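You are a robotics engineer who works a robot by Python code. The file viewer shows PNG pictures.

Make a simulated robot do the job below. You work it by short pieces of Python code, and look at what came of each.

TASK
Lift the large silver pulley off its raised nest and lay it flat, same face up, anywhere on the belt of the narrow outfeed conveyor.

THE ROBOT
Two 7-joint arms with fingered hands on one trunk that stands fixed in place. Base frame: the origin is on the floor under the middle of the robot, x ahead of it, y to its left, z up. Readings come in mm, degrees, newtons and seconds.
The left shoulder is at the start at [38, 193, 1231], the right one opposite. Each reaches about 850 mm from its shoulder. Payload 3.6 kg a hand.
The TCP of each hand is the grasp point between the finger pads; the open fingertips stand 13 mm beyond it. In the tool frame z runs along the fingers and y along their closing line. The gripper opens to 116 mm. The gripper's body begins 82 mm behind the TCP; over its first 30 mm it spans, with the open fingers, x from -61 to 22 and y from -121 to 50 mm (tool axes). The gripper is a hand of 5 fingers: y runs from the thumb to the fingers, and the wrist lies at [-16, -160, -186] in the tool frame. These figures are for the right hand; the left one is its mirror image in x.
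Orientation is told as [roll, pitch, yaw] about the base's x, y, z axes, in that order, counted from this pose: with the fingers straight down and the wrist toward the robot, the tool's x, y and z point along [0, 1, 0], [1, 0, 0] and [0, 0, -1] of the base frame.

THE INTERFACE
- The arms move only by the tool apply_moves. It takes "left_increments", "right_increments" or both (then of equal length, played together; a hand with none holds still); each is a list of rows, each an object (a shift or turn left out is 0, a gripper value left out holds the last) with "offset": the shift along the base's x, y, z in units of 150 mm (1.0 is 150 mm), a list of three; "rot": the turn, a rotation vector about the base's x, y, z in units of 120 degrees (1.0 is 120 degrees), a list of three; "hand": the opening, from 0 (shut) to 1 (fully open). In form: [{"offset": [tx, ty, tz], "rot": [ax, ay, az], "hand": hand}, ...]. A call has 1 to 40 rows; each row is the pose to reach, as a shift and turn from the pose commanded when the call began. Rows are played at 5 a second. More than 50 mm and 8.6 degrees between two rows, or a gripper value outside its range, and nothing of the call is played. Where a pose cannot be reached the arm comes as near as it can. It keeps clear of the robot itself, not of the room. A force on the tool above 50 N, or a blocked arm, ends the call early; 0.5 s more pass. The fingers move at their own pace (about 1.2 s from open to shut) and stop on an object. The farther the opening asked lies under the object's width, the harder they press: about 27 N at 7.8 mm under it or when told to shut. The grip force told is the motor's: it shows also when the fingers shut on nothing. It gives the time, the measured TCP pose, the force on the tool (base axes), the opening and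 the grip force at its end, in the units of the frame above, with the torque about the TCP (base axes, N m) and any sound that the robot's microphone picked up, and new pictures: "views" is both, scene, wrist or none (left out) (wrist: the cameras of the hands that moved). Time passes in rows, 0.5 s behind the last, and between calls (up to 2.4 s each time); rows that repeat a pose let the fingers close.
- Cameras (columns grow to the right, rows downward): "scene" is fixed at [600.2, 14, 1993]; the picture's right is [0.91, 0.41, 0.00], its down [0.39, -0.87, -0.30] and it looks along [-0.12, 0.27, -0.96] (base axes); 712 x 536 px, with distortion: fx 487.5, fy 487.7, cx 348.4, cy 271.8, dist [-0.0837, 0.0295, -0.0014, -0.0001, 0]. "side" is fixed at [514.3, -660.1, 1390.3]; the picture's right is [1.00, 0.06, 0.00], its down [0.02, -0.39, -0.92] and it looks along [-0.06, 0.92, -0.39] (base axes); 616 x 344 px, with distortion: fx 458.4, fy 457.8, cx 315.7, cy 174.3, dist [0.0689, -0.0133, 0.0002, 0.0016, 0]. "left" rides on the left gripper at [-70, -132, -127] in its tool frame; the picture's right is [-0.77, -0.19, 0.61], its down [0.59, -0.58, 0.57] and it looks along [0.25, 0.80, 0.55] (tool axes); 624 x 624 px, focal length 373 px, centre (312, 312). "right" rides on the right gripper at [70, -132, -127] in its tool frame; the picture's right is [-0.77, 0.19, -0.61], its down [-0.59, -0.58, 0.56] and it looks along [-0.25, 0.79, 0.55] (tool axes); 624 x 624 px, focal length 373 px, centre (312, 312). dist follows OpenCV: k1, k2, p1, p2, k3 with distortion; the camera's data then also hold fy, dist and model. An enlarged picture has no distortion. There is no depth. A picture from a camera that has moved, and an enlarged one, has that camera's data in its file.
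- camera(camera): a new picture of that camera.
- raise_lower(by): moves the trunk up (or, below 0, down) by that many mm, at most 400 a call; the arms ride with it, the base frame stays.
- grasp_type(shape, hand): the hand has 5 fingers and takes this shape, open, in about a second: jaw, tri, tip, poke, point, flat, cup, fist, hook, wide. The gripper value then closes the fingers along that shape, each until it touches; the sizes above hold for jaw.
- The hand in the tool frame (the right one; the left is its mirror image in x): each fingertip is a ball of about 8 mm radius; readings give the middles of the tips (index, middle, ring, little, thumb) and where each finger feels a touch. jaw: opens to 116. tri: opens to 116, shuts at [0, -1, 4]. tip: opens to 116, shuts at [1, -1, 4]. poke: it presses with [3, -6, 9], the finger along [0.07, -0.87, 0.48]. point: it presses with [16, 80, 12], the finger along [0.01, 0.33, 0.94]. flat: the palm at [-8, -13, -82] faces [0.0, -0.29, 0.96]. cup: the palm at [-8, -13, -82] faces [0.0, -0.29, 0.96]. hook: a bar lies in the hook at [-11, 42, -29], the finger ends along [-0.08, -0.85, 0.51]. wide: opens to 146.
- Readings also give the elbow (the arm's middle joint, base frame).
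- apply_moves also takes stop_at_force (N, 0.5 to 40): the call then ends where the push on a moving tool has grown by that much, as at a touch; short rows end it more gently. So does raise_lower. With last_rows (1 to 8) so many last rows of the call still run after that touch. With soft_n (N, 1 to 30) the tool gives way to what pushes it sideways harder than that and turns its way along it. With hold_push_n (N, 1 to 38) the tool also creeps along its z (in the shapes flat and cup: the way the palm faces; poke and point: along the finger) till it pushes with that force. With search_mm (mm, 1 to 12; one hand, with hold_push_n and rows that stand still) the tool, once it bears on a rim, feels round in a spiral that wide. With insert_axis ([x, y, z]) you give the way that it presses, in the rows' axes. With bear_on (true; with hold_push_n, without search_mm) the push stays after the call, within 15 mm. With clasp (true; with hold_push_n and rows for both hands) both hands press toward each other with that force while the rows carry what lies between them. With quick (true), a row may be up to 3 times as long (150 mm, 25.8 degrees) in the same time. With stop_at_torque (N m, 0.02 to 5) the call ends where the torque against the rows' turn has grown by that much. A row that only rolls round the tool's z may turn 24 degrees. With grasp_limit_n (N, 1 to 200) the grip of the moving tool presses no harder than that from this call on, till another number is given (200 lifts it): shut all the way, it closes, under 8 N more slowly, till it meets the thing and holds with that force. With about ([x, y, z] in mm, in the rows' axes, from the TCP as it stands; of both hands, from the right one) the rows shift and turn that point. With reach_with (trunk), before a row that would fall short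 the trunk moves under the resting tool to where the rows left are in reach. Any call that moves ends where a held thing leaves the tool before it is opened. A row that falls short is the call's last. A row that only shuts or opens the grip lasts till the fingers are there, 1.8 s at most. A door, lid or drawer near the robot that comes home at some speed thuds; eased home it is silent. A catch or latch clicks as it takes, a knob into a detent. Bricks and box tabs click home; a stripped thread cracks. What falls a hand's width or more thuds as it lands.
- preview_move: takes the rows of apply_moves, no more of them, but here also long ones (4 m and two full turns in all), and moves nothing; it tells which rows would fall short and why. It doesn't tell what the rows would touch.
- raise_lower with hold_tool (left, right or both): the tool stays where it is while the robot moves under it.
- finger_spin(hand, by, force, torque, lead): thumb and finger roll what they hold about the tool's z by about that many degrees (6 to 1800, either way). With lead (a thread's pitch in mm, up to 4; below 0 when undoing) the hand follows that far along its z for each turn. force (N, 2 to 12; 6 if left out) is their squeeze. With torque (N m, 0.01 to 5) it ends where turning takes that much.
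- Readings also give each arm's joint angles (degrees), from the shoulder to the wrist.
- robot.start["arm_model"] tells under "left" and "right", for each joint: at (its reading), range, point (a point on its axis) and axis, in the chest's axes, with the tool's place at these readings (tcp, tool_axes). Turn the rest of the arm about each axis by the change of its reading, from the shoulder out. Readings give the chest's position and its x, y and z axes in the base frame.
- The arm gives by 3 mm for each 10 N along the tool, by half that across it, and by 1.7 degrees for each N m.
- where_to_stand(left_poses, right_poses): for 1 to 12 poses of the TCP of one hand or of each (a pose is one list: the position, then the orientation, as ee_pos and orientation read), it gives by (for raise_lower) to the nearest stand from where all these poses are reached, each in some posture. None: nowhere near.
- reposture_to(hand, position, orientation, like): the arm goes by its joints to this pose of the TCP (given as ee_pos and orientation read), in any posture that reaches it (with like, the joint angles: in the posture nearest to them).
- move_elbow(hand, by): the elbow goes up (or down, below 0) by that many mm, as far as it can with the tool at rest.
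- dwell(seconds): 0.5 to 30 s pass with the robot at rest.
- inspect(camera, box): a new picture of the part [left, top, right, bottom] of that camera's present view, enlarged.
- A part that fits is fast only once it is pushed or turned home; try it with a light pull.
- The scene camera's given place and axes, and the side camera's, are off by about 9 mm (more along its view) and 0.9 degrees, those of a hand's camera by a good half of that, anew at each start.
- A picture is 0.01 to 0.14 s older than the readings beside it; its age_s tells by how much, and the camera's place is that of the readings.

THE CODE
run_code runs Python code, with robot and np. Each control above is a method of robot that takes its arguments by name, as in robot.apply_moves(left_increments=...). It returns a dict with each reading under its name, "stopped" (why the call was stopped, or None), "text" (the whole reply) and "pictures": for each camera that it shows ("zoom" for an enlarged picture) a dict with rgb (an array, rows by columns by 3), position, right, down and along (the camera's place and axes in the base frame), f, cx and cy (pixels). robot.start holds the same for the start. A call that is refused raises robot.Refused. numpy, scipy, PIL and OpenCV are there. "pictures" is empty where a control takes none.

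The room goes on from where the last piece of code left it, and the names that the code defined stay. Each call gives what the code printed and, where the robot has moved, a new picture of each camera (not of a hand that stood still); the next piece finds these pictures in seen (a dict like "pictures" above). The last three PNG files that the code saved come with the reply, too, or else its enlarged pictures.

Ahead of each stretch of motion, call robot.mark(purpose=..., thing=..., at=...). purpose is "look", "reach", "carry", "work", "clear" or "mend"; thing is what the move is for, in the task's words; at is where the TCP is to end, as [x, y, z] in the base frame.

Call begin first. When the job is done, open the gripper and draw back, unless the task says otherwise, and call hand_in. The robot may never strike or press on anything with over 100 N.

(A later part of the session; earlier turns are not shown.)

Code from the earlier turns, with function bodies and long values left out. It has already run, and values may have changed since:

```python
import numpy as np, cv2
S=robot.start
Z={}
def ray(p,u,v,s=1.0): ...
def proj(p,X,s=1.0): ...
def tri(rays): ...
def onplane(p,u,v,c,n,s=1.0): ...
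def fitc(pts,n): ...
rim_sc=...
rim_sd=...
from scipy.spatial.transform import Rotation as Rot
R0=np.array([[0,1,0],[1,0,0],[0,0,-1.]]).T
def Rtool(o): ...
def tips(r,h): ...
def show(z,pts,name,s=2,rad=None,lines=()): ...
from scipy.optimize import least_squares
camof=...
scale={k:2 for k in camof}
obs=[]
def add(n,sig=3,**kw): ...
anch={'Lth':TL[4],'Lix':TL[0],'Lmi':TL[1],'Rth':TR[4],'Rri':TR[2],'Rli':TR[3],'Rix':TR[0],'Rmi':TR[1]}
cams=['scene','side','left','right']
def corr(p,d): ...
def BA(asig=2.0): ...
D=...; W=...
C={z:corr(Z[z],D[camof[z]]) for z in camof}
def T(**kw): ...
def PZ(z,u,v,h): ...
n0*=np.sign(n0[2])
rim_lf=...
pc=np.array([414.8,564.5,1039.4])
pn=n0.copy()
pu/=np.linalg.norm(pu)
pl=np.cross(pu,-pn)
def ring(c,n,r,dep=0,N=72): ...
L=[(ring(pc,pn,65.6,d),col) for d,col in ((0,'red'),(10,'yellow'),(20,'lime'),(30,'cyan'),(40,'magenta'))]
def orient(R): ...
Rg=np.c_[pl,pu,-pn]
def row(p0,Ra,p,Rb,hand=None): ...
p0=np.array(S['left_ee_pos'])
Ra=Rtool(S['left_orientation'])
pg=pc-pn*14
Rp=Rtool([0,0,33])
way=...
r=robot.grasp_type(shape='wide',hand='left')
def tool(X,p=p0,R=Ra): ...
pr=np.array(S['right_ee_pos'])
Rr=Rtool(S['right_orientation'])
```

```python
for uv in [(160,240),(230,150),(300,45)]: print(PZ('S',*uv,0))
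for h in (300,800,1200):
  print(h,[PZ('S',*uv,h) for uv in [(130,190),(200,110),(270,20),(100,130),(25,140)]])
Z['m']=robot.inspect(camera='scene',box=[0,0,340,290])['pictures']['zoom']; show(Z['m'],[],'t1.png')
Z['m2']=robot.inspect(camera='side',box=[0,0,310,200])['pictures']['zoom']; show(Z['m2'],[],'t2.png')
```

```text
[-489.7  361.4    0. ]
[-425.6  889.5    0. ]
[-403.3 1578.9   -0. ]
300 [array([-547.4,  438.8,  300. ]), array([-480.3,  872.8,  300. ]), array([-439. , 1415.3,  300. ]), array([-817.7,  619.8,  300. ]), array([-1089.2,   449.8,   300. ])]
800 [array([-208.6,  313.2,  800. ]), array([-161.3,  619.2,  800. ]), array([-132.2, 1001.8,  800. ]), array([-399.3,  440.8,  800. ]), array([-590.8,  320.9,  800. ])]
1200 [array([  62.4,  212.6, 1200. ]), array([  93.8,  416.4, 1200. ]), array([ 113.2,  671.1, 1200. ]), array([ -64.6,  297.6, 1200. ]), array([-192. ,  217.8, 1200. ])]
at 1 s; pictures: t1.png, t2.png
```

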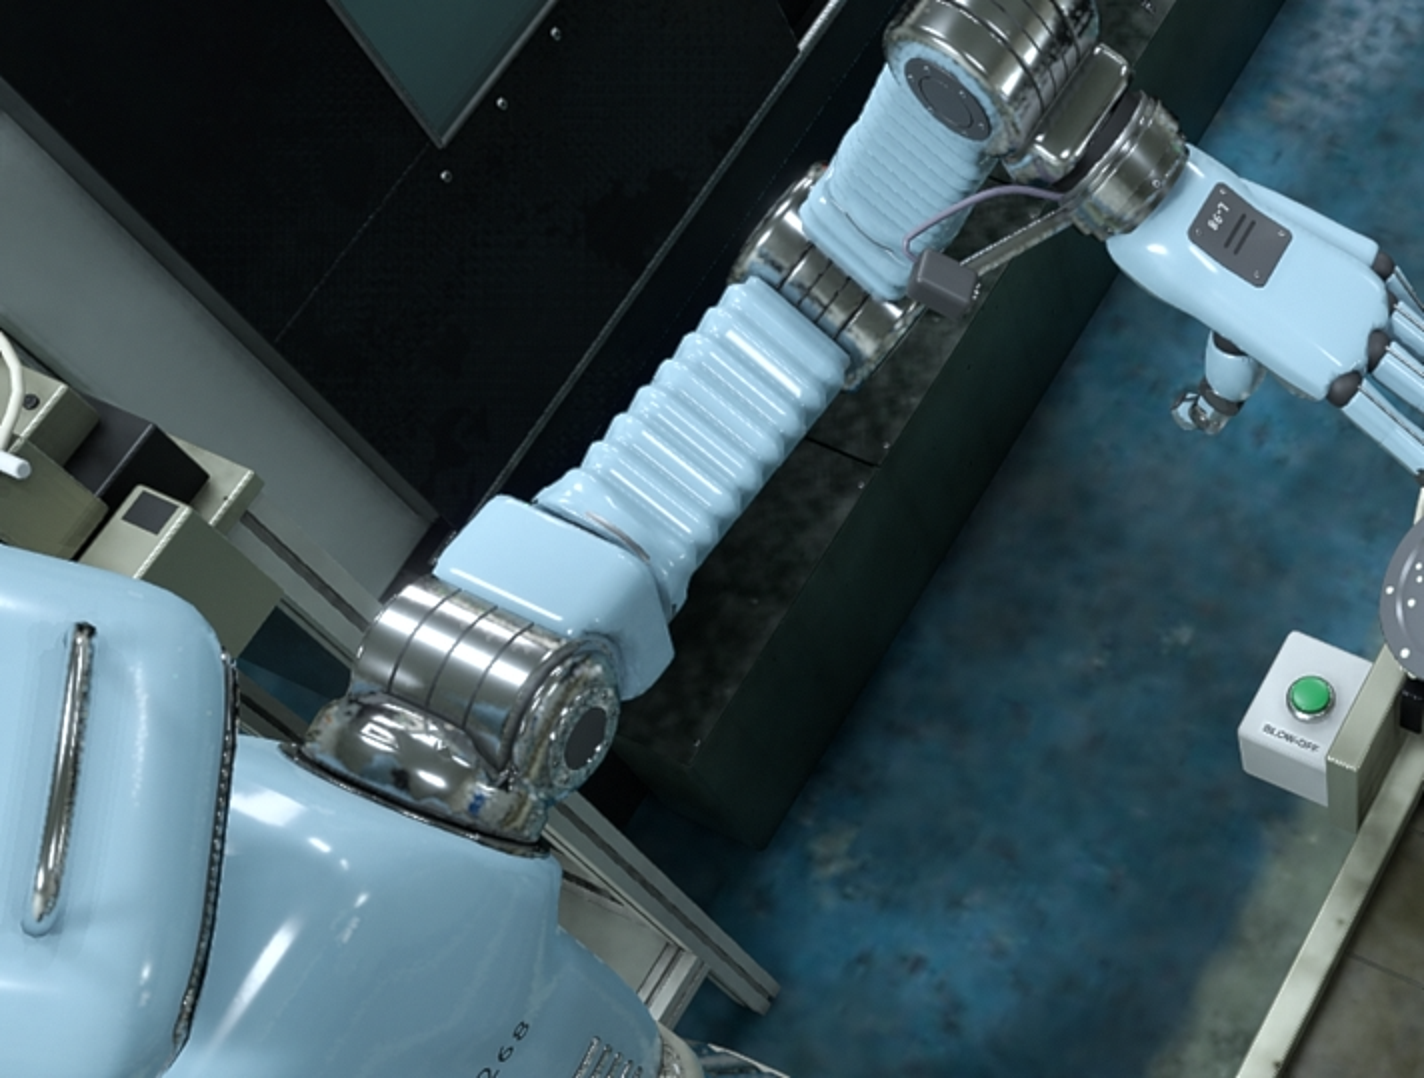

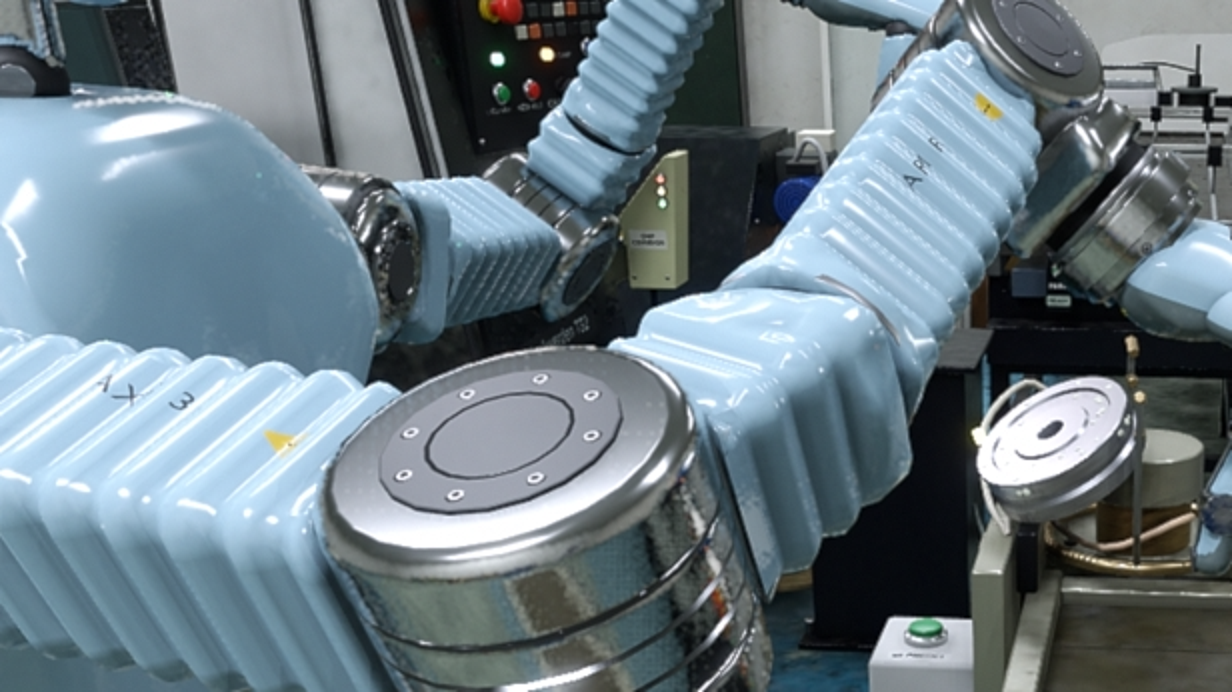

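```python
from scipy.spatial.transform import Slerp
Rg2=Rg@Rot.from_euler('x',4,degrees=True).as_matrix()
pg=pc-Rg2@np.array([3,4.5,-9.5])
pre=pg+pn*35
def bez(Pts,t):
    Pts=[np.array(q,float) for q in Pts]
    while len(Pts)>1: Pts=[a*(1-t)+b*t for a,b in zip(Pts[:-1],Pts[1:])]
    return Pts[0]
def slerp(Ra,Rb,t): return Slerp([0,1],Rot.from_matrix([Ra,Rb]))(np.clip(t,0,1)).as_matrix()
ease=lambda t:0.5-0.5*np.cos(np.pi*np.clip(t,0,1))
N=11
rows=[row(p0,Ra,bez([p0,pre+pn*70,pre],ease(i/N)),slerp(Ra,Rg2,ease(i/N)),1.0) for i in range(1,N+1)]
print(pg,pre,orient(Rg2))
print(robot.preview_move(left_increments=rows)['text'])
robot.mark(purpose='reach',thing='large silver pulley',at=pg.round().tolist())
r=robot.apply_moves(left_increments=rows); print(r['text'])
cmdp,cmdR=pre.copy(),Rg2.copy()
```

```text
[ 416.67894119  562.14705408 1028.8912786 ] [ 401.78638939  552.22021788 1058.96900829] [  0.         -26.75478531  33.68598774]
every row is in reach
left fingertips at the last pose, as now bent (base frame): [[464.0, 582.0, 1100.0], [454.0, 598.0, 1100.0], [442.0, 612.0, 1105.0], [422.0, 616.0, 1118.0], [342.0, 511.0, 1026.0]]
clock: 3.5
left_ee_pos: [400.9, 551.9, 1058.7]
left_orientation: [0.1, -26.5, 33.8]
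left_ft_force: [-0.7, -0.4, -0.6]
left_ft_torque: [-0.02, 0.01, -0.02]
left_grip_width: 141.4
left_finger_force: 0.0
left_shape: wide
left_fingertips: [[-9.5, 80.3, -5.1], [10.1, 80.7, -4.7], [26.9, 82.0, -10.4], [44.3, 77.2, -32.5], [0.4, -79.1, -2.1]]
left_joint angles: [-8.4, 28.5, 44.9, 129.9, 22.0, -61.7, 14.5]
left_elbow: [-5.3, 359.7, 969.5]
right_ee_pos: [598.8, -7.9, 1152.1]
right_orientation: [-0.1, 0.1, 0.0]
right_ft_force: [0.1, -0.1, 0.9]
right_ft_torque: [0.01, 0.01, -0.04]
right_grip_width: 115.8
right_finger_force: 0.1
right_shape: jaw
right_fingertips: [[9.0, 65.9, 5.1], [-10.4, 65.9, 4.7], [-28.2, 65.4, 0.4], [-44.6, 65.9, -18.8], [0.5, -66.7, 4.0]]
right_joint angles: [83.0, 39.2, -50.2, 102.4, 44.1, -95.5, 67.8]
right_elbow: [360.4, -286.1, 1238.4]
left joints allow a turn about the tool's z of: [210.0, -230.0]
trunk travel left (down, up): [-425.0, 337.0]
chest position: [19.7, 0.3, 1231.6]
chest axes: [[0.9979, -0.0001, -0.0641], [0.0, 1.0, -0.0003], [0.0641, 0.0003, 0.9979]]
at 4 s; pictures: scene, left, side
```

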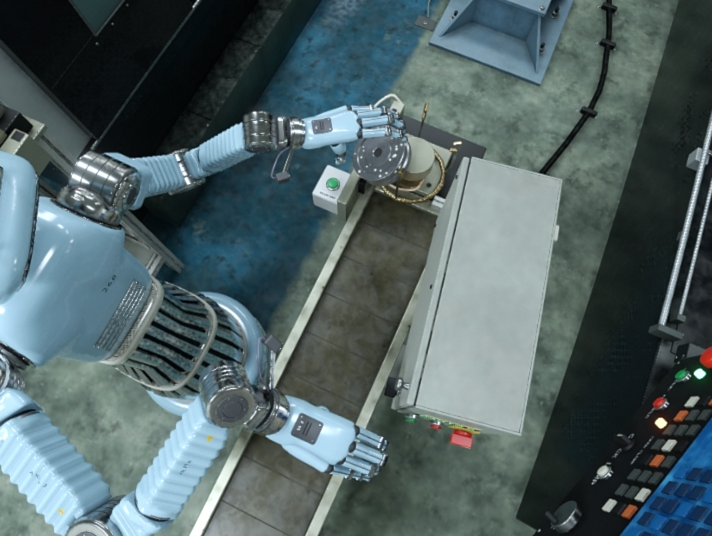

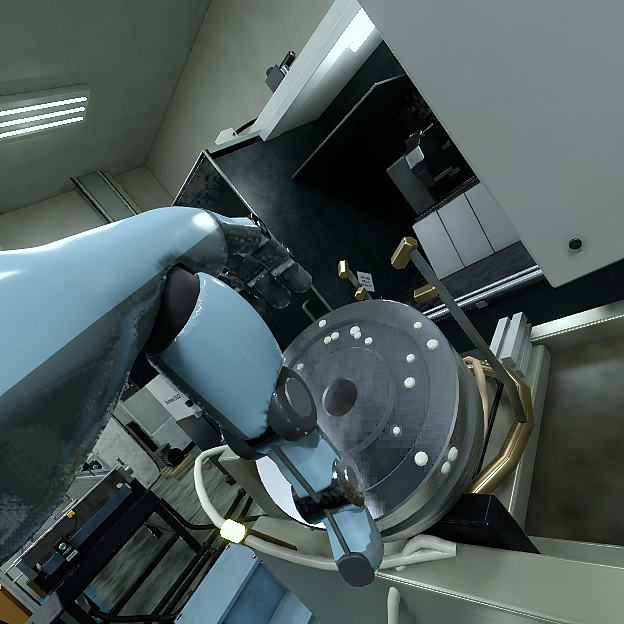

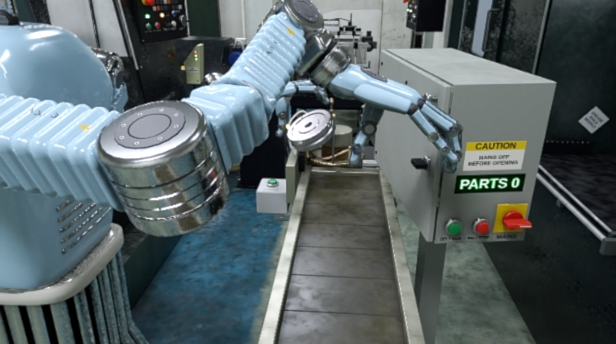

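```python
r1=r
p1=np.array(r['left_ee_pos']);R1=Rtool(r['left_orientation'])
Z['l2']=robot.inspect(camera='left',box=[230,230,530,600])['pictures']['zoom']
Z['s2']=robot.inspect(camera='scene',box=[320,90,440,195])['pictures']['zoom']
Z['d2']=robot.inspect(camera='side',box=[260,70,370,170])['pictures']['zoom']
# hand camera correction kept in the tool frame
dl=np.r_[D['left'][:3]@Ra,D['left'][3:]@Ra]
def corrL(z,R): return corr(z,np.r_[R@dl[:3],R@dl[3:]])
C['l2']=corrL(Z['l2'],R1);C['s2']=corr(Z['s2'],D['scene']);C['d2']=corr(Z['d2'],D['side'])
L=[(ring(pc,pn,65.6,0),'red'),(ring(pc,pn,65.6,39),'yellow'),(ring(pc,pn,11,0),'red')]
show(C['l2'],tips(r,'left'),'t1.png',rad=8,lines=L);show(C['s2'],tips(r,'left'),'t2.png',rad=8,lines=L);show(C['d2'],tips(r,'left'),'t3.png',s=3,rad=8,lines=L)
print({k:proj(C['l2'],W[k],2).round() for k in 'BCDEFJKLMNOPQR'})
```

```text
{'B': array([[755., 749.]]), 'C': array([[793., 365.]]), 'D': array([[745., 304.]]), 'E': array([[425., 301.]]), 'F': array([[295., 429.]]), 'J': array([[673., 657.]]), 'K': array([[717., 494.]]), 'L': array([[720., 414.]]), 'M': array([[580., 357.]]), 'N': array([[543., 339.]]), 'O': array([[533., 323.]]), 'P': array([[466., 341.]]), 'Q': array([[441., 356.]]), 'R': array([[350., 448.]])}
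at 4 s; pictures: t1.png, t2.png, t3.png
```

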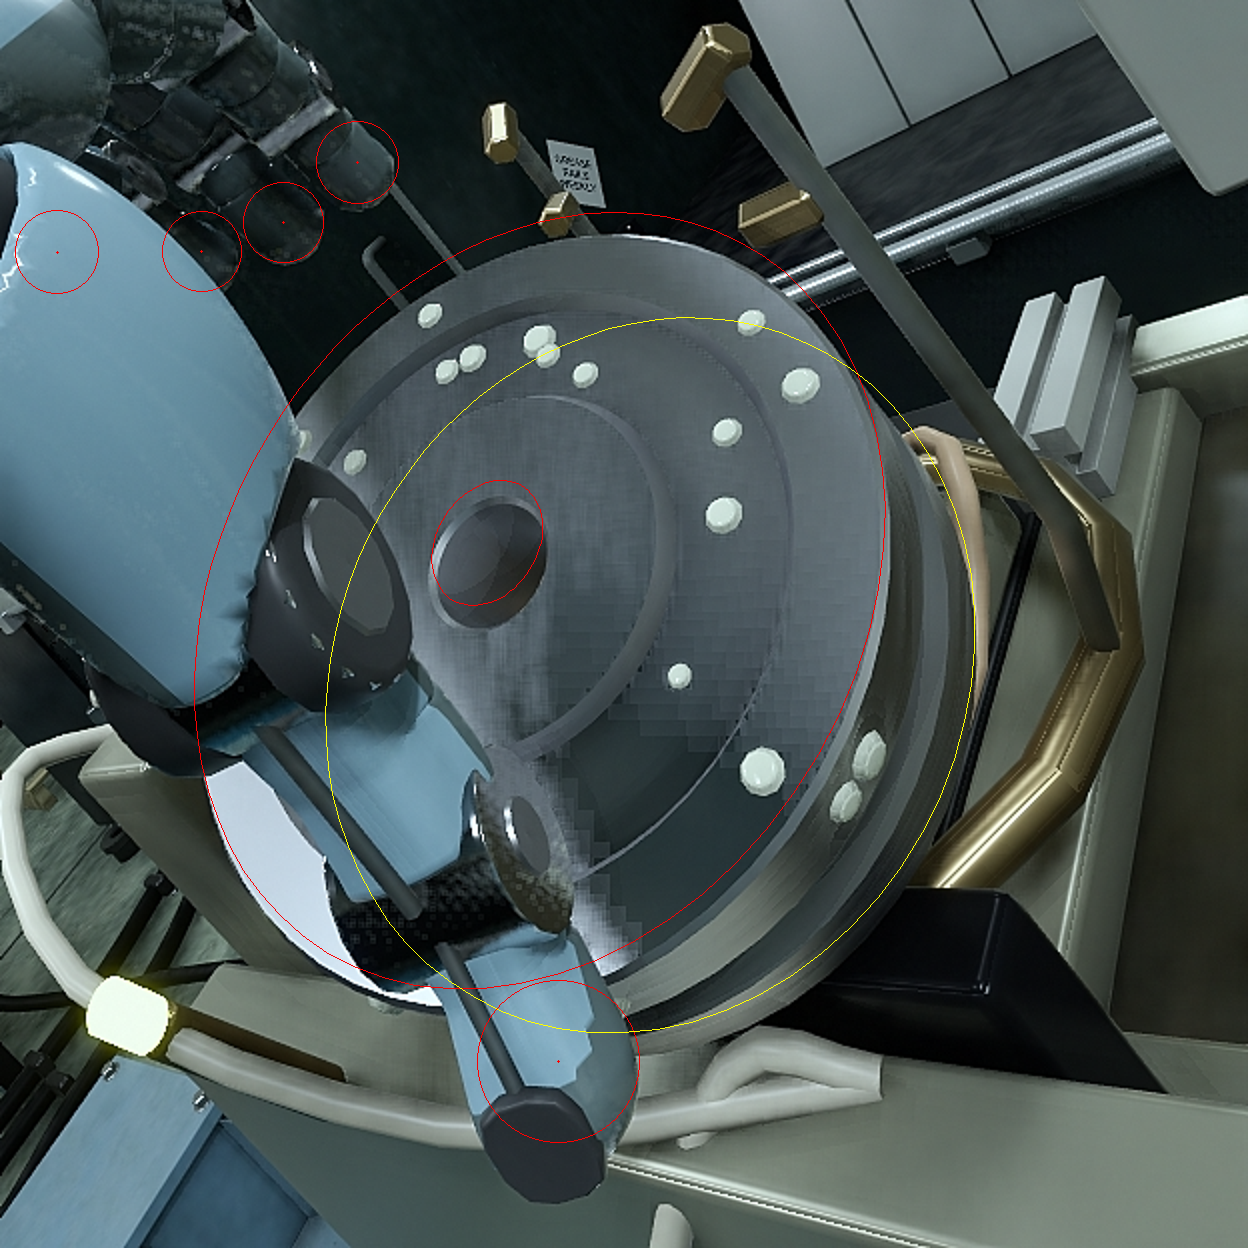

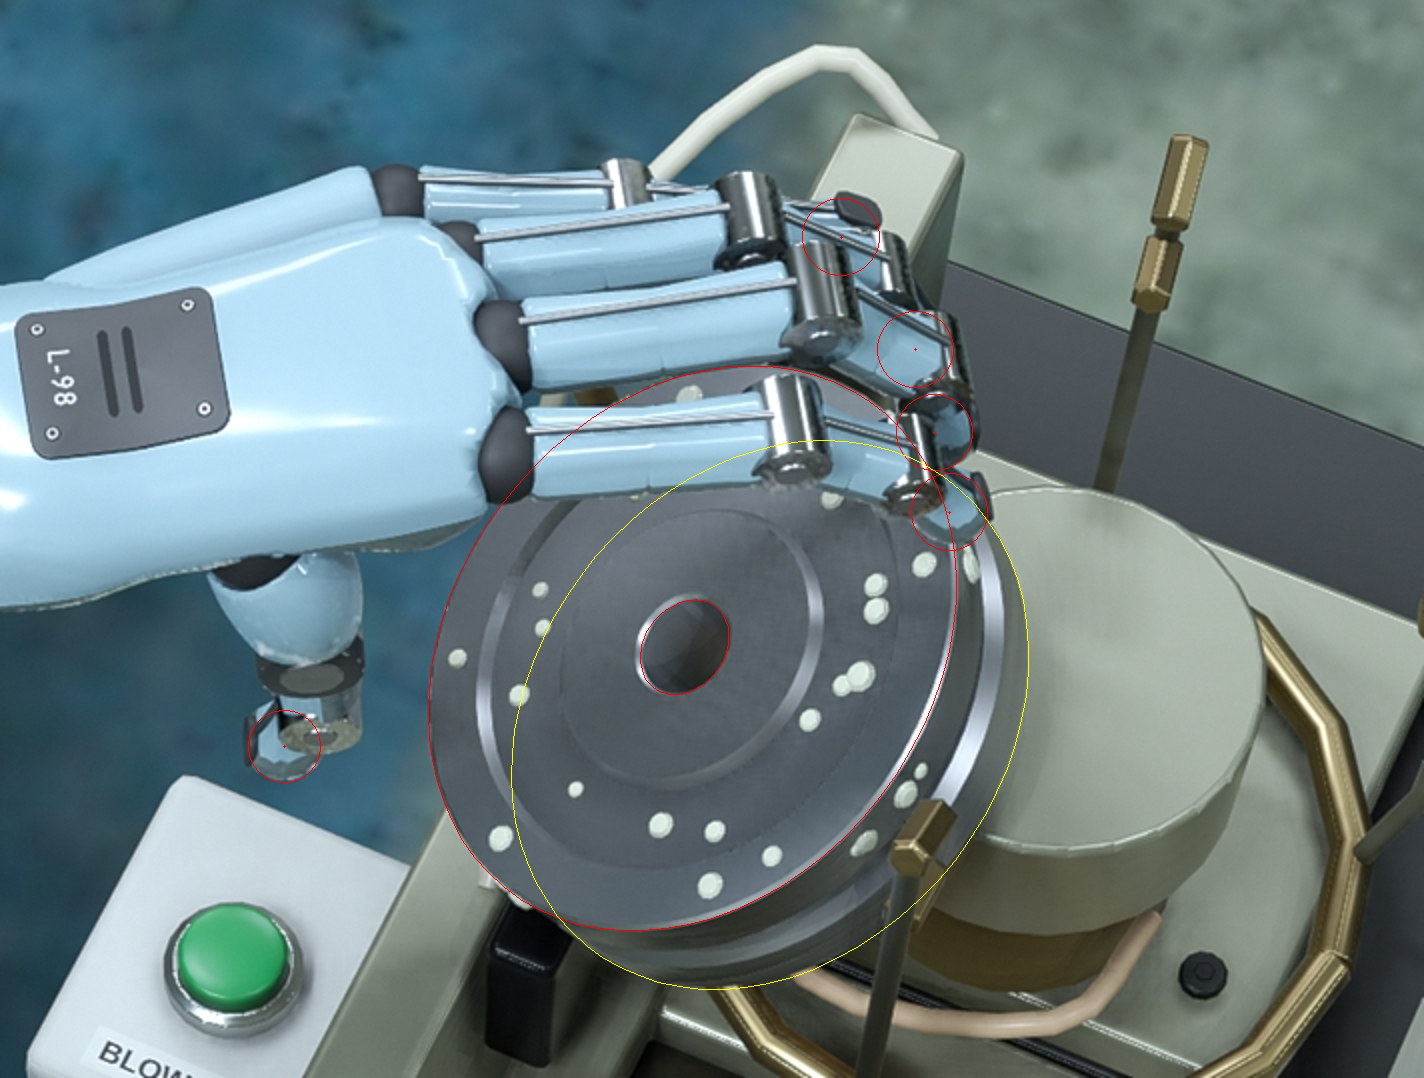

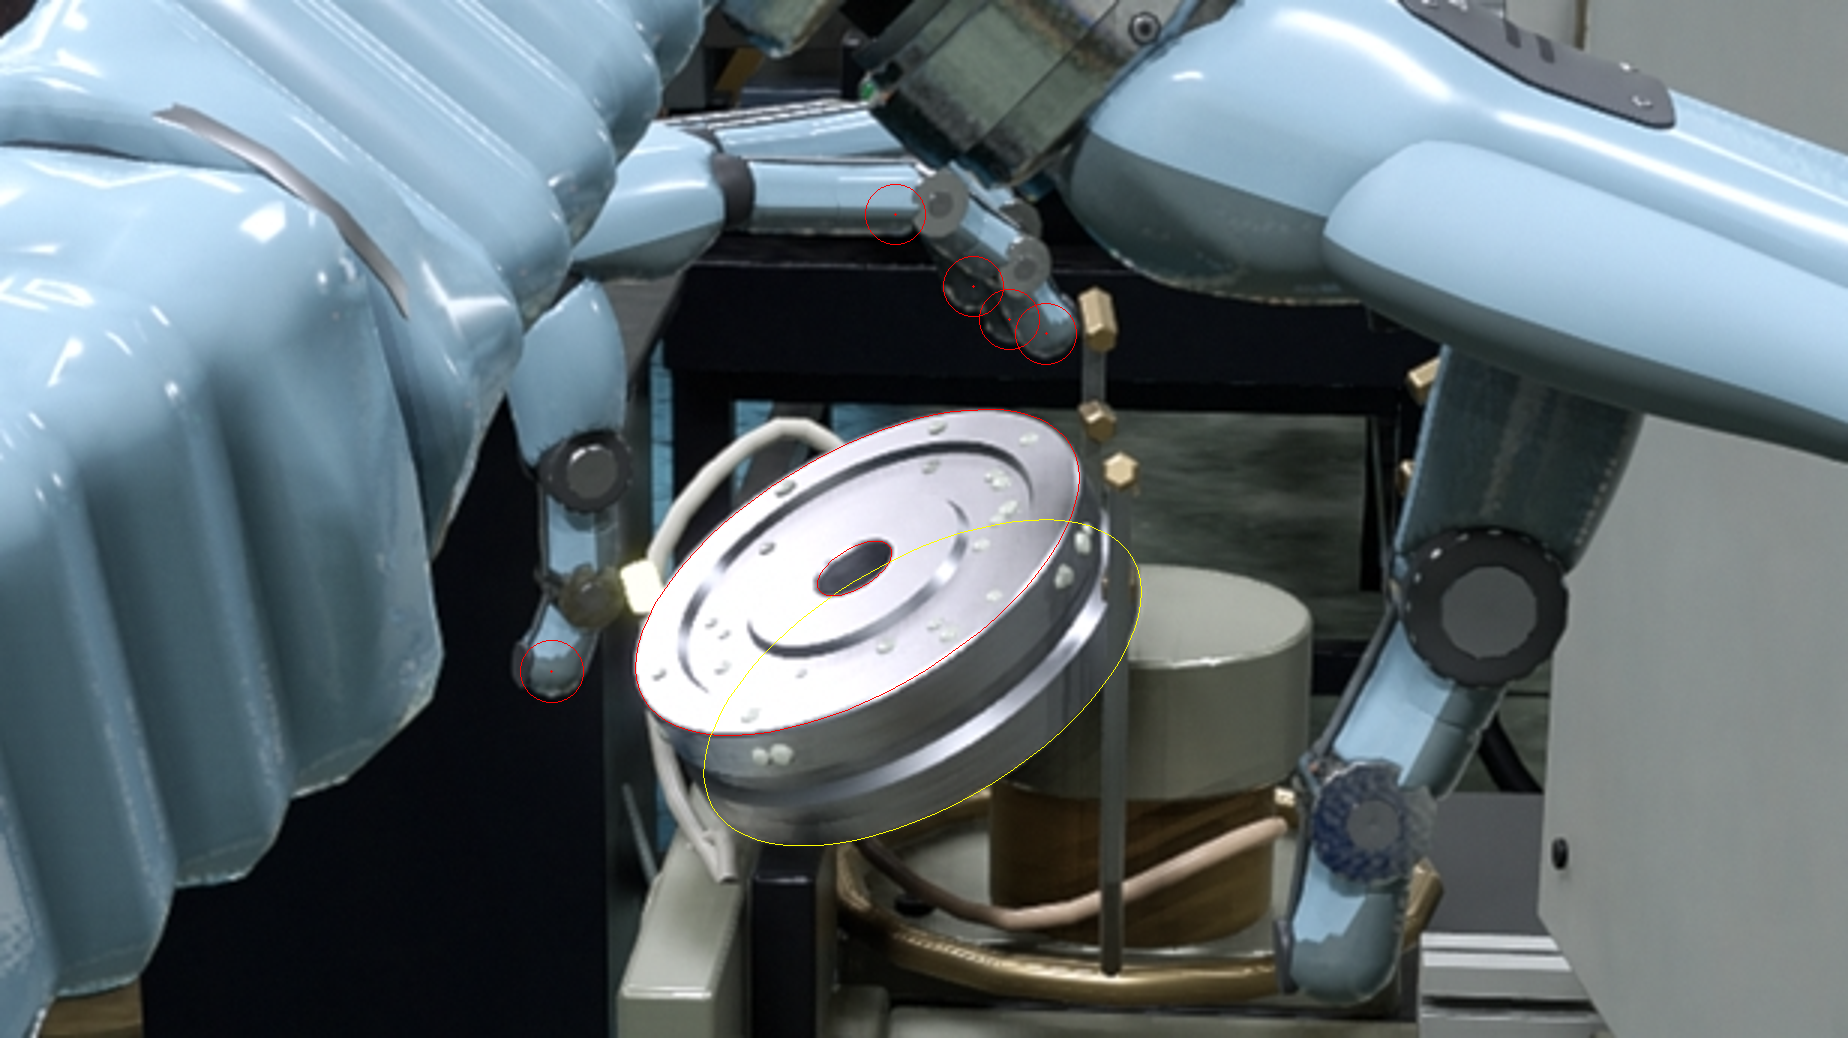

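```python
for k,c,s_ in (('l2','left',2),('s2','scene',2),('d2','side',3),('w1','scene',2),('w2','left',2)): camof[k]=c; scale[k]=s_
Rof={k:Ra for k in camof}; Rof['l2']=R1
for k,v in dict(B=(762,771),C=(800,385),D=(751,322),E=(430,315),J=(679,675),K=(723,514),L=(727,432),M=(585,374),N=(547,355),O=(539,340),P=(472,357),Q=(447,371),R=(355,461),hole=(488,562),nozN=(706,77)).items(): obs.append((k,'l2',v,2.5))
T1=tips(r1,'left')
anch.update(L2th=T1[4],L2ix=T1[0],L2mi=T1[1],L2ri=T1[2])
add('L2th',4,s2=(284,744),d2=(552,667)); add('L2th',10,l2=(558,1075))
add('L2ix',4,s2=(951,510),d2=(1046,329),l2=(356,170)); add('L2mi',4,d2=(1009,317),l2=(284,224)); add('L2ri',4,d2=(973,283))
def getC(Dm):
    out={}
    for z in camof:
        d=Dm[cams.index(camof[z])]
        if camof[z]=='left': d=np.r_[Rof[z]@d[:3],Rof[z]@d[3:]]
        out[z]=corr(Z[z],d)
    return out
def BA2(asig=1.0):
    names=sorted({o[0] for o in obs})
    X0=[anch[n] if n in anch else W[n] for n in names]
    def res(x):
        Dm=x[:24].reshape(4,6); X=x[24:].reshape(-1,3); r=[]
        Cc=getC(Dm)
        for n,z,v,s in obs: r+=list((proj(Cc[z],X[names.index(n)],scale[z])[0]-v)/s)
        for n in anch: r+=list((X[names.index(n)]-anch[n])/(asig if n[0]=='L' else 2))
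        for i,c in enumerate(cams):
            k=1 if i<2 else 0.6
            r+=list(Dm[i,:3]/(7*k))+list(Dm[i,3:]/(0.7*k))
        return np.array(r)
    s=least_squares(res,np.r_[np.zeros(24),np.ravel(X0)],loss='soft_l1',f_scale=2)
    return s.x[:24].reshape(4,6),dict(zip(names,s.x[24:].reshape(-1,3))),s
Dm,W2,s=BA2(); print(s.cost,Dm.round(2)); C=getC(Dm)
for n in anch: print(n,(W2[n]-anch[n]).round(1))
rr=s.fun[:2*len(obs)].reshape(-1,2); print([(o[0],o[1],q.round(1)) for o,q in zip(obs,rr) if np.abs(q).max()>1.5])
Q=np.array([W2[k] for k in 'ABCDEF']); c0=Q.mean(0); n0=np.linalg.svd(Q-c0)[2][2]; n0*=np.sign(n0[2]); print(n0,pn,W2['hole'])
rim_l2=[(300,415),(400,315),(520,252),(640,237),(760,275),(850,375),(888,530),(860,700),(780,840),(660,945),(420,1005),(300,950),(210,790)]
for z,rim in (('sc',rim_sc),('sd',rim_sd),('lf',rim_lf),('l2',rim_l2)):
    print(z,fitc(np.array([onplane(C[z],*q,c0,n0,2) for q in rim]),n0))
print({k:W2[k].round(1) for k in ('nozN','wall2','scrL','doorLo')})
for kw in (dict(c=(688,467),d=(1008,512)),dict(c=(860,358),d=(1018,570)),dict(c=(1138,653),d=(745,562)),dict(b=(610,775),a=(560,468)),dict(c=(548,555),a=(835,470))): print(T(**kw))
```

```text
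37.15654439573577 [[  4.84  -2.2    4.75   0.1    0.43   0.5 ]
 [  1.83   5.14   2.87   0.44   0.02   0.17]
 [  5.66   4.88  -0.25   0.65  -0.18  -0.66]
 [  9.52 -11.46  -8.43   0.06  -0.44  -0.31]]
Lth [-0.4  0.4 -0. ]
Lix [-0.1 -0.4  0.4]
Lmi [ 0.4 -0.1  0.6]
Rth [1.6 0.3 1. ]
Rri [1.  0.2 1.1]
Rli [ 0.8 -0.4  2.1]
Rix [-1.7 -1.8 -1.8]
Rmi [-1.6 -0.6 -2.1]
L2th [-0.2  0.1  0.1]
L2ix [-0.   0.6 -0.5]
L2mi [-0.  -0.2 -0.3]
L2ri [ 0.  -0.1 -0.5]
[('nozN', 'a', array([0.4, 1.6])), ('cabFL', 'd', array([ 0.1, -2.3]))]
[-0.42253412 -0.27902736  0.86232746] [-0.42550148 -0.28362389  0.85936371] [ 414.10085398  566.2276942  1036.90205332]
sc (array([ 414.81214921,  565.27875727, 1037.33108411]), np.float64(65.79035464120604), array([-0.2, -0.2, -0.2,  0.6,  0.6, -0.7, -0.5, -0.2,  0.2,  0.8, -0.5,
        0.4,  0. ]))
sd (array([ 415.91710263,  563.16471063, 1037.18845114]), np.float64(65.14549117285377), array([ 1.2,  0. , -2. ,  0.5,  0.5, -0.7,  0.4,  1.3, -0.5, -1.7, -0.4,
        1.1]))
lf (array([ 413.9555021 ,  565.85054521, 1037.09634944]), np.float64(66.22107069264857), array([-0.1,  0.3,  0.5, -0.6, -0.6,  0.5,  0.4, -0.3,  0.1, -0.1, -0.1]))
l2 (array([ 413.65225559,  565.13439374, 1036.71603237]), np.float64(64.89193707835655), array([ 0.1, -0.4, -0.4, -0.1,  0.4,  0.4,  0.2,  0.2, -0.3, -0.9, -0.1,
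        0.4,  0.4]))
{'nozN': array([ 485.9,  523.1, 1074.6]), 'wall2': array([386.3, 453.7, 957.4]), 'scrL': array([597.7, 475.3, 993.1]), 'doorLo': array([674. ,  66.5, 971.4])}
(array([611.5, 452.9, 897.1]), array([1.5, 1.5]))
(array([611.7, 353.2, 896.8]), array([2.1, 2.1]))
(array([424. , 351.5, 900.8]), array([3.9, 3.9]))
(array([423.9, 541.5, 897.1]), array([0.3, 0.3]))
(array([611.3, 540.7, 899.7]), array([2.1, 2.1]))
at 4 s; pictures: none, as the robot has not moved
```

```python
pc=np.array([414.3,565.4,1037.0]); pn=n0.copy()
pg=pc-R1@np.array([3,4.3,-9.5])
d=pg-p1; print(pg,d,d@R1)
lat=d-pn*(d@pn); ax=pn*(d@pn)
rows=[{'offset':((lat*min(1,i/2)+ax*i/6)/150).tolist()} for i in range(1,7)]
robot.mark(purpose='reach',thing='large silver pulley',at=pg.round().tolist())
r=robot.apply_moves(left_increments=rows,stop_at_force=3); print(r['text'])
cmdp=cmdp+d
def look(r,lines=None,sb=[320,90,440,195],db=[260,70,370,170],lb=[200,200,530,624]):
    R=Rtool(r['left_orientation']); out={}
    zl=robot.inspect(camera='left',box=lb)['pictures']['zoom']; out['l']=corr(zl,np.r_[R@Dm[2,:3],R@Dm[2,3:]])
    out['s']=corr(robot.inspect(camera='scene',box=sb)['pictures']['zoom'],Dm[0])
    out['d']=corr(robot.inspect(camera='side',box=db)['pictures']['zoom'],Dm[1])
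    if lines is None: lines=[(ring(pc,pn,65.6,0),'red'),(ring(pc,pn,11,0),'red')]
    for i,k in enumerate('lsd'): show(out[k],tips(r,'left'),f't{i+1}.png',s=3 if k=='d' else 2,rad=8,lines=lines)
    return out
V=look(r)
```

```text
[ 416.28623024  563.13944796 1026.57480005] [ 15.38623024  11.23944796 -32.12519995] [ 0.71550879  2.70372213 37.24604243]
clock: 5.5
left_ee_pos: [417.0, 561.9, 1026.9]
left_orientation: [0.1, -26.5, 33.7]
left_ft_force: [0.4, 1.0, 0.0]
left_ft_torque: [-0.03, 0.03, -0.02]
left_grip_width: 141.4
left_finger_force: 0.2
left_shape: wide
left_fingertips: [[-9.5, 80.3, -5.1], [10.1, 80.7, -4.7], [26.9, 82.0, -10.4], [44.3, 77.2, -32.5], [0.4, -79.1, -2.1]]
left_joint angles: [-7.8, 26.5, 42.3, 124.1, 20.1, -55.2, 12.5]
left_elbow: [0.4, 350.2, 963.7]
right_ee_pos: [598.8, -8.1, 1152.1]
right_orientation: [-0.1, 0.1, 0.0]
right_ft_force: [0.6, 0.0, -0.4]
right_ft_torque: [-0.04, 0.0, 0.04]
right_grip_width: 115.8
right_finger_force: 0.0
right_shape: jaw
right_fingertips: [[9.0, 65.9, 5.1], [-10.4, 65.9, 4.7], [-28.2, 65.4, 0.4], [-44.6, 65.9, -18.8], [0.5, -66.7, 4.0]]
right_joint angles: [83.0, 39.2, -50.2, 102.4, 44.1, -95.5, 67.8]
right_elbow: [360.4, -286.1, 1238.4]
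left joints allow a turn about the tool's z of: [30.0, -220.0]
trunk travel left (down, up): [-425.0, 337.0]
chest position: [19.7, 0.2, 1231.6]
chest axes: [[0.9979, 0.0, -0.0641], [0.0, 1.0, -0.0002], [0.0641, 0.0002, 0.9979]]
at 6 s; pictures: scene, left, side, t1.png, t2.png, t3.png
```

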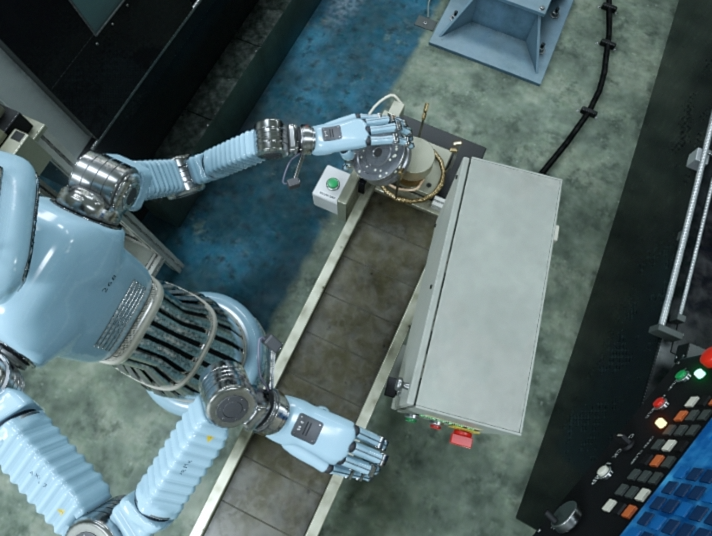

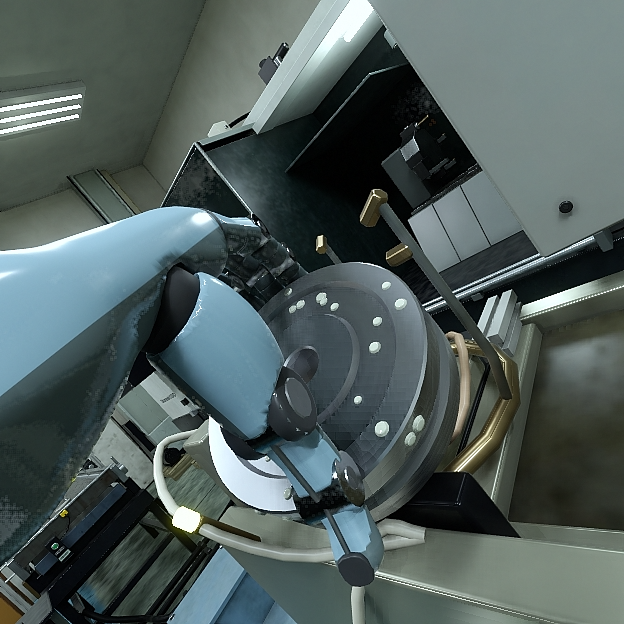

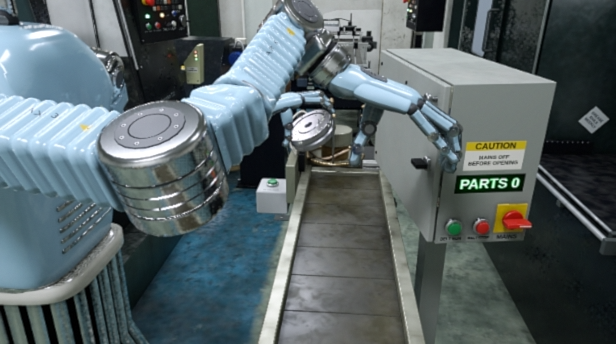

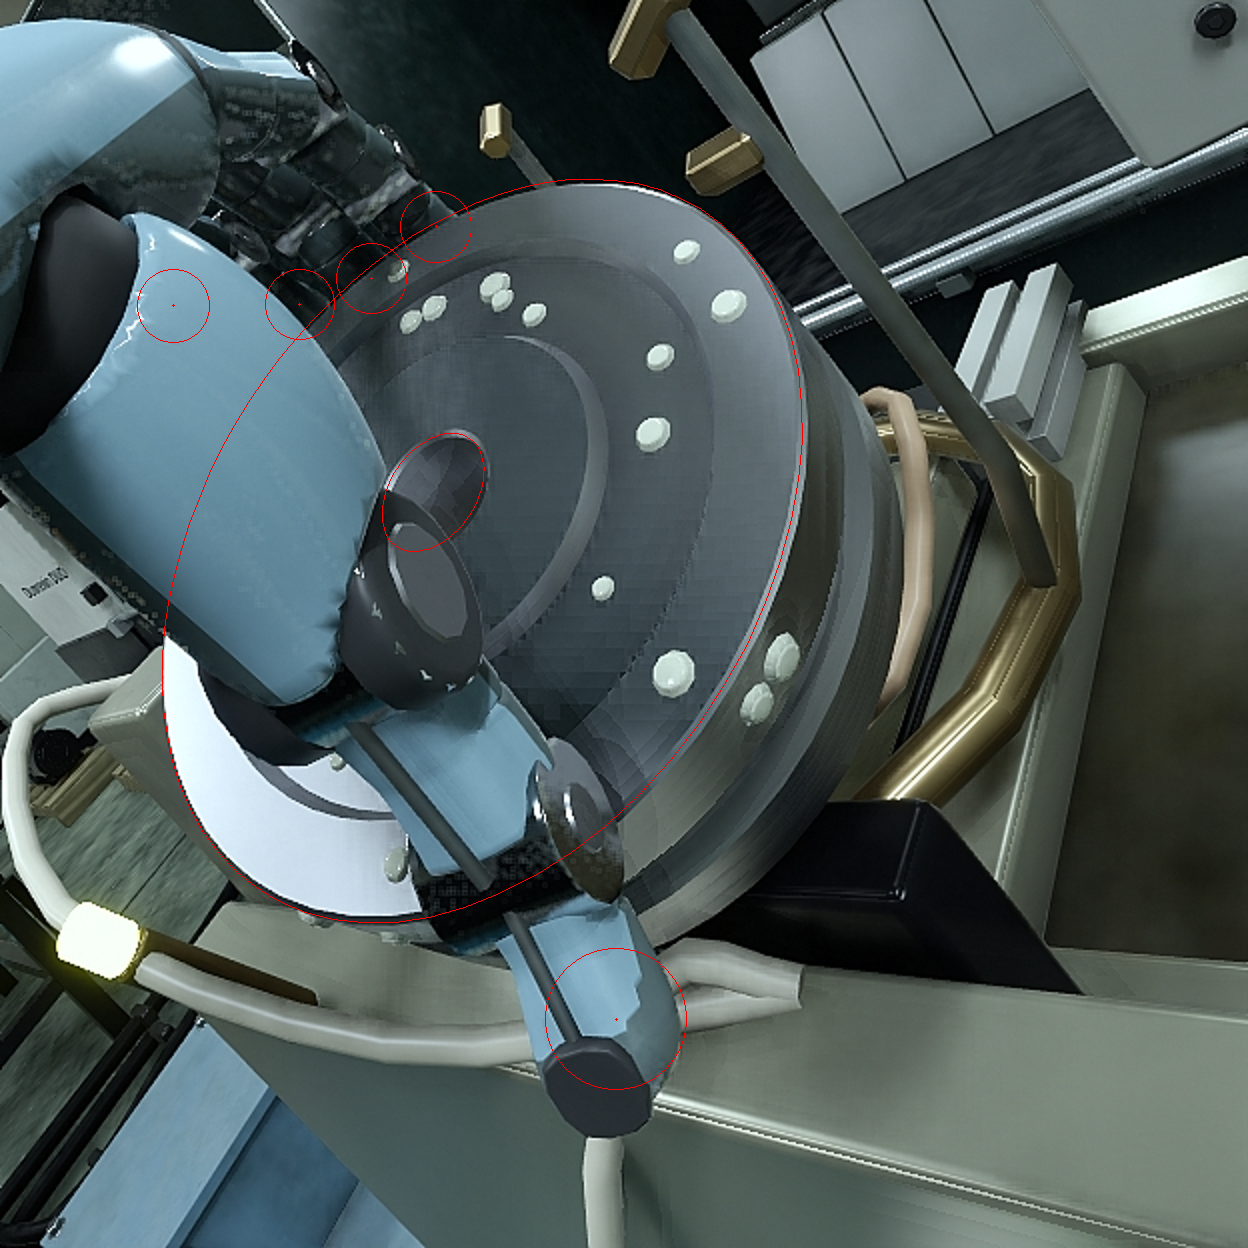

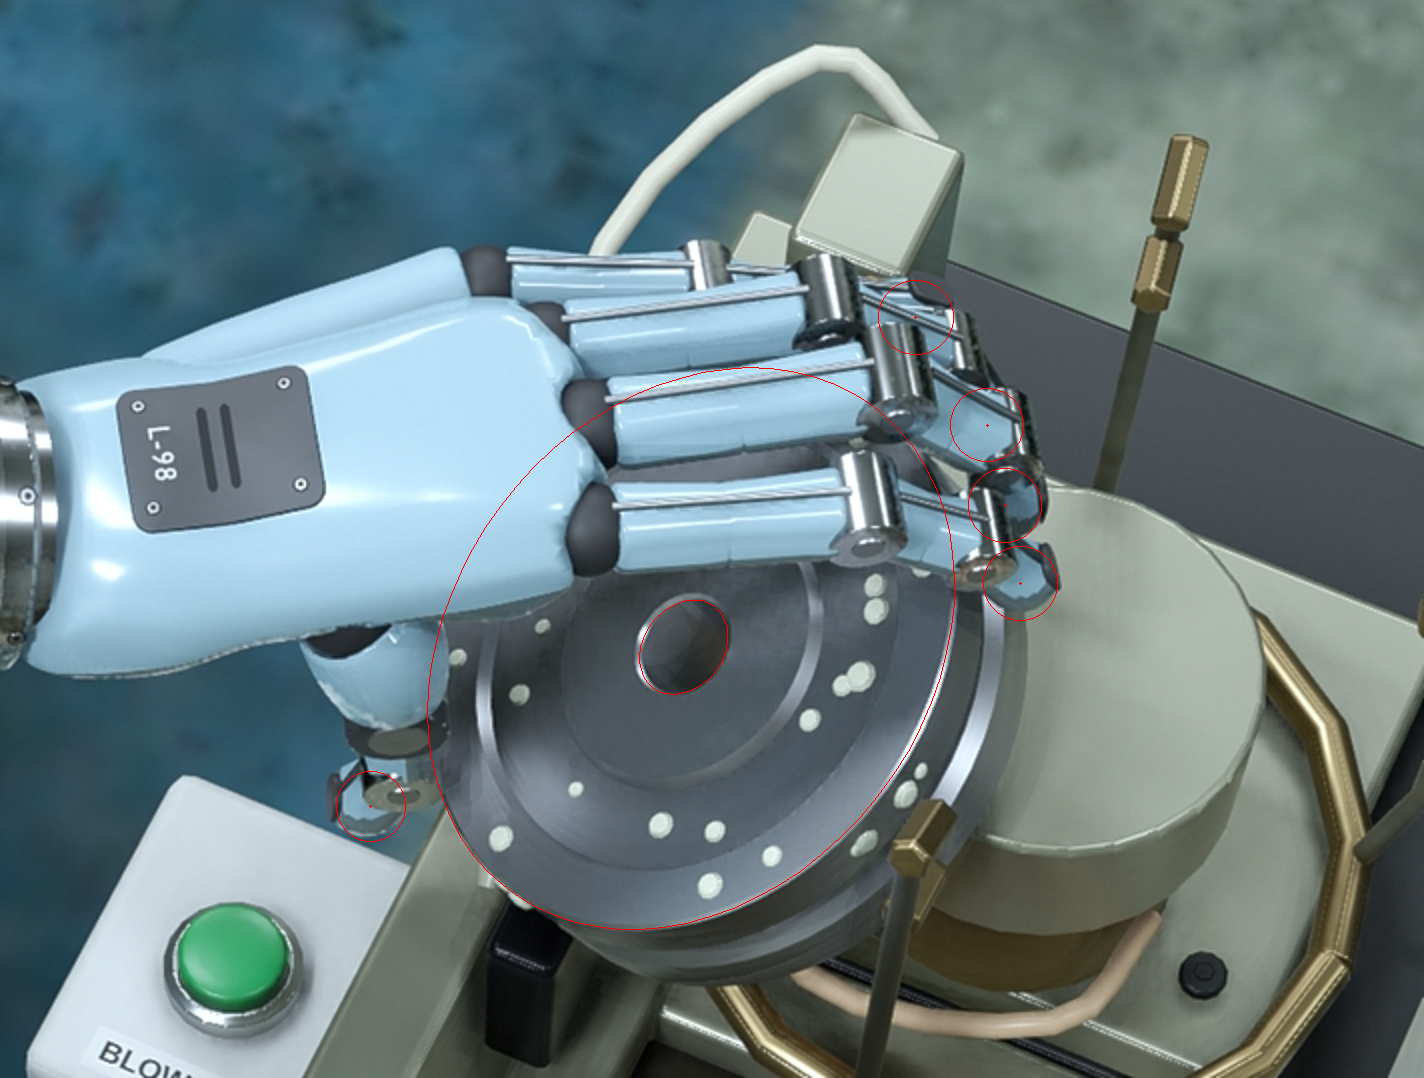

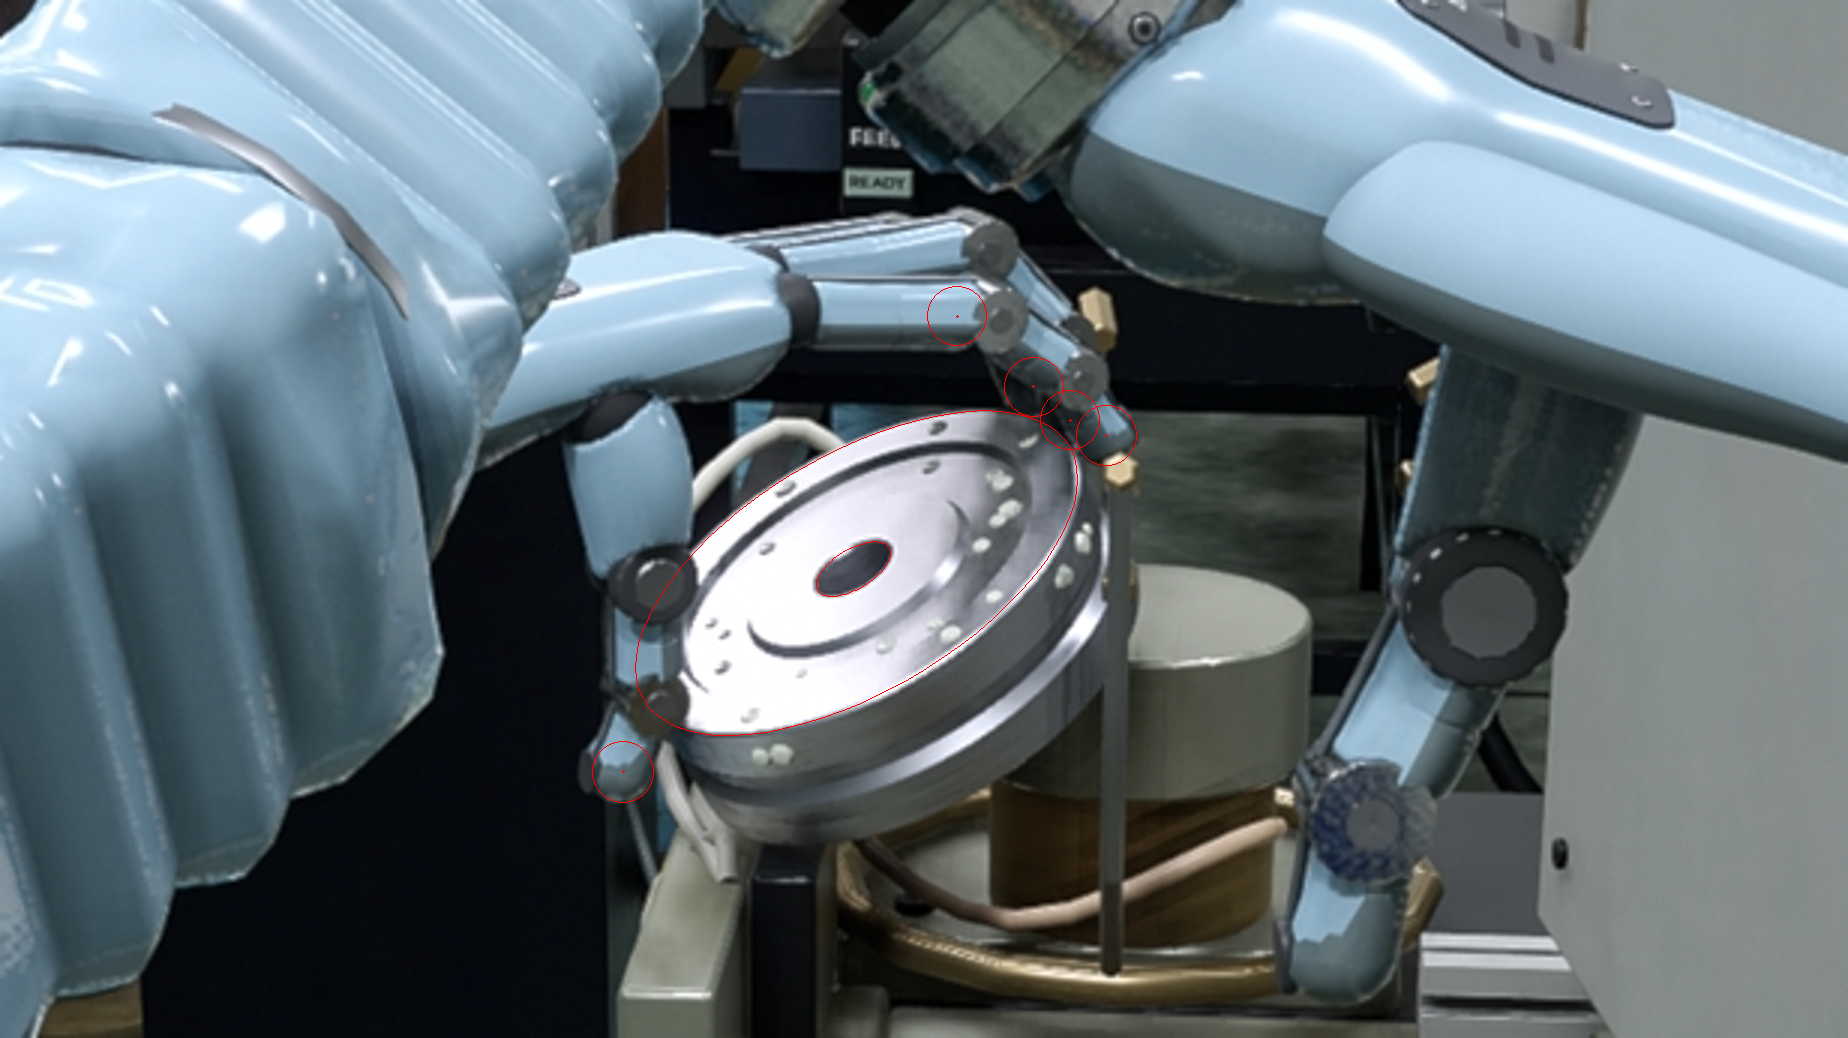

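```python
robot.mark(purpose='reach',thing='large silver pulley',at=pg.round().tolist())
r=robot.apply_moves(left_increments=[{'hand':0.0}]); print(r['text'])
V=look(r)
```

```text
clock: 6.7
left_ee_pos: [415.6, 561.5, 1028.2]
left_orientation: [0.2, -26.1, 33.7]
left_ft_force: [-1.5, -1.7, 1.7]
left_mean force: [-0.86, -0.8, 1.08]
left_ft_torque: [-0.04, 0.1, -0.05]
left_grip_width: 132.1
left_finger_force: 27.0
left_shape: wide
left_fingertips: [[-9.3, 75.8, -0.7], [9.8, 77.0, -2.1], [28.4, 72.7, -3.8], [44.3, 70.3, -23.6], [0.2, -69.9, 2.2]]
left_touch: [[-8.3, 69.4, -5.4], [8.5, 71.3, -1.0], [25.6, 66.3, -2.7], -, [-1.1, -61.2, -3.7]]
left_joint angles: [-7.7, 26.8, 42.4, 124.3, 20.3, -55.8, 12.6]
left_elbow: [1.5, 349.5, 964.1]
right_ee_pos: [598.5, -8.2, 1152.1]
right_orientation: [-0.1, 0.0, 0.0]
right_ft_force: [0.0, 0.1, 0.3]
right_mean force: [-0.12, -0.16, -0.26]
right_ft_torque: [0.02, -0.01, 0.02]
right_grip_width: 115.8
right_finger_force: 0.0
right_shape: jaw
right_fingertips: [[9.0, 65.9, 5.1], [-10.4, 65.9, 4.7], [-28.2, 65.4, 0.4], [-44.6, 65.9, -18.8], [0.5, -66.7, 4.0]]
right_joint angles: [83.0, 39.2, -50.2, 102.4, 44.1, -95.5, 67.8]
right_elbow: [360.4, -286.1, 1238.4]
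left joints allow a turn about the tool's z of: [30.0, -220.0]
trunk travel left (down, up): [-425.0, 337.0]
chest position: [18.0, 0.2, 1232.6]
chest axes: [[0.998, 0.0001, -0.0639], [-0.0001, 1.0, 0.0001], [0.0639, -0.0001, 0.998]]
at 7 s; pictures: scene, left, side, t1.png, t2.png, t3.png
```

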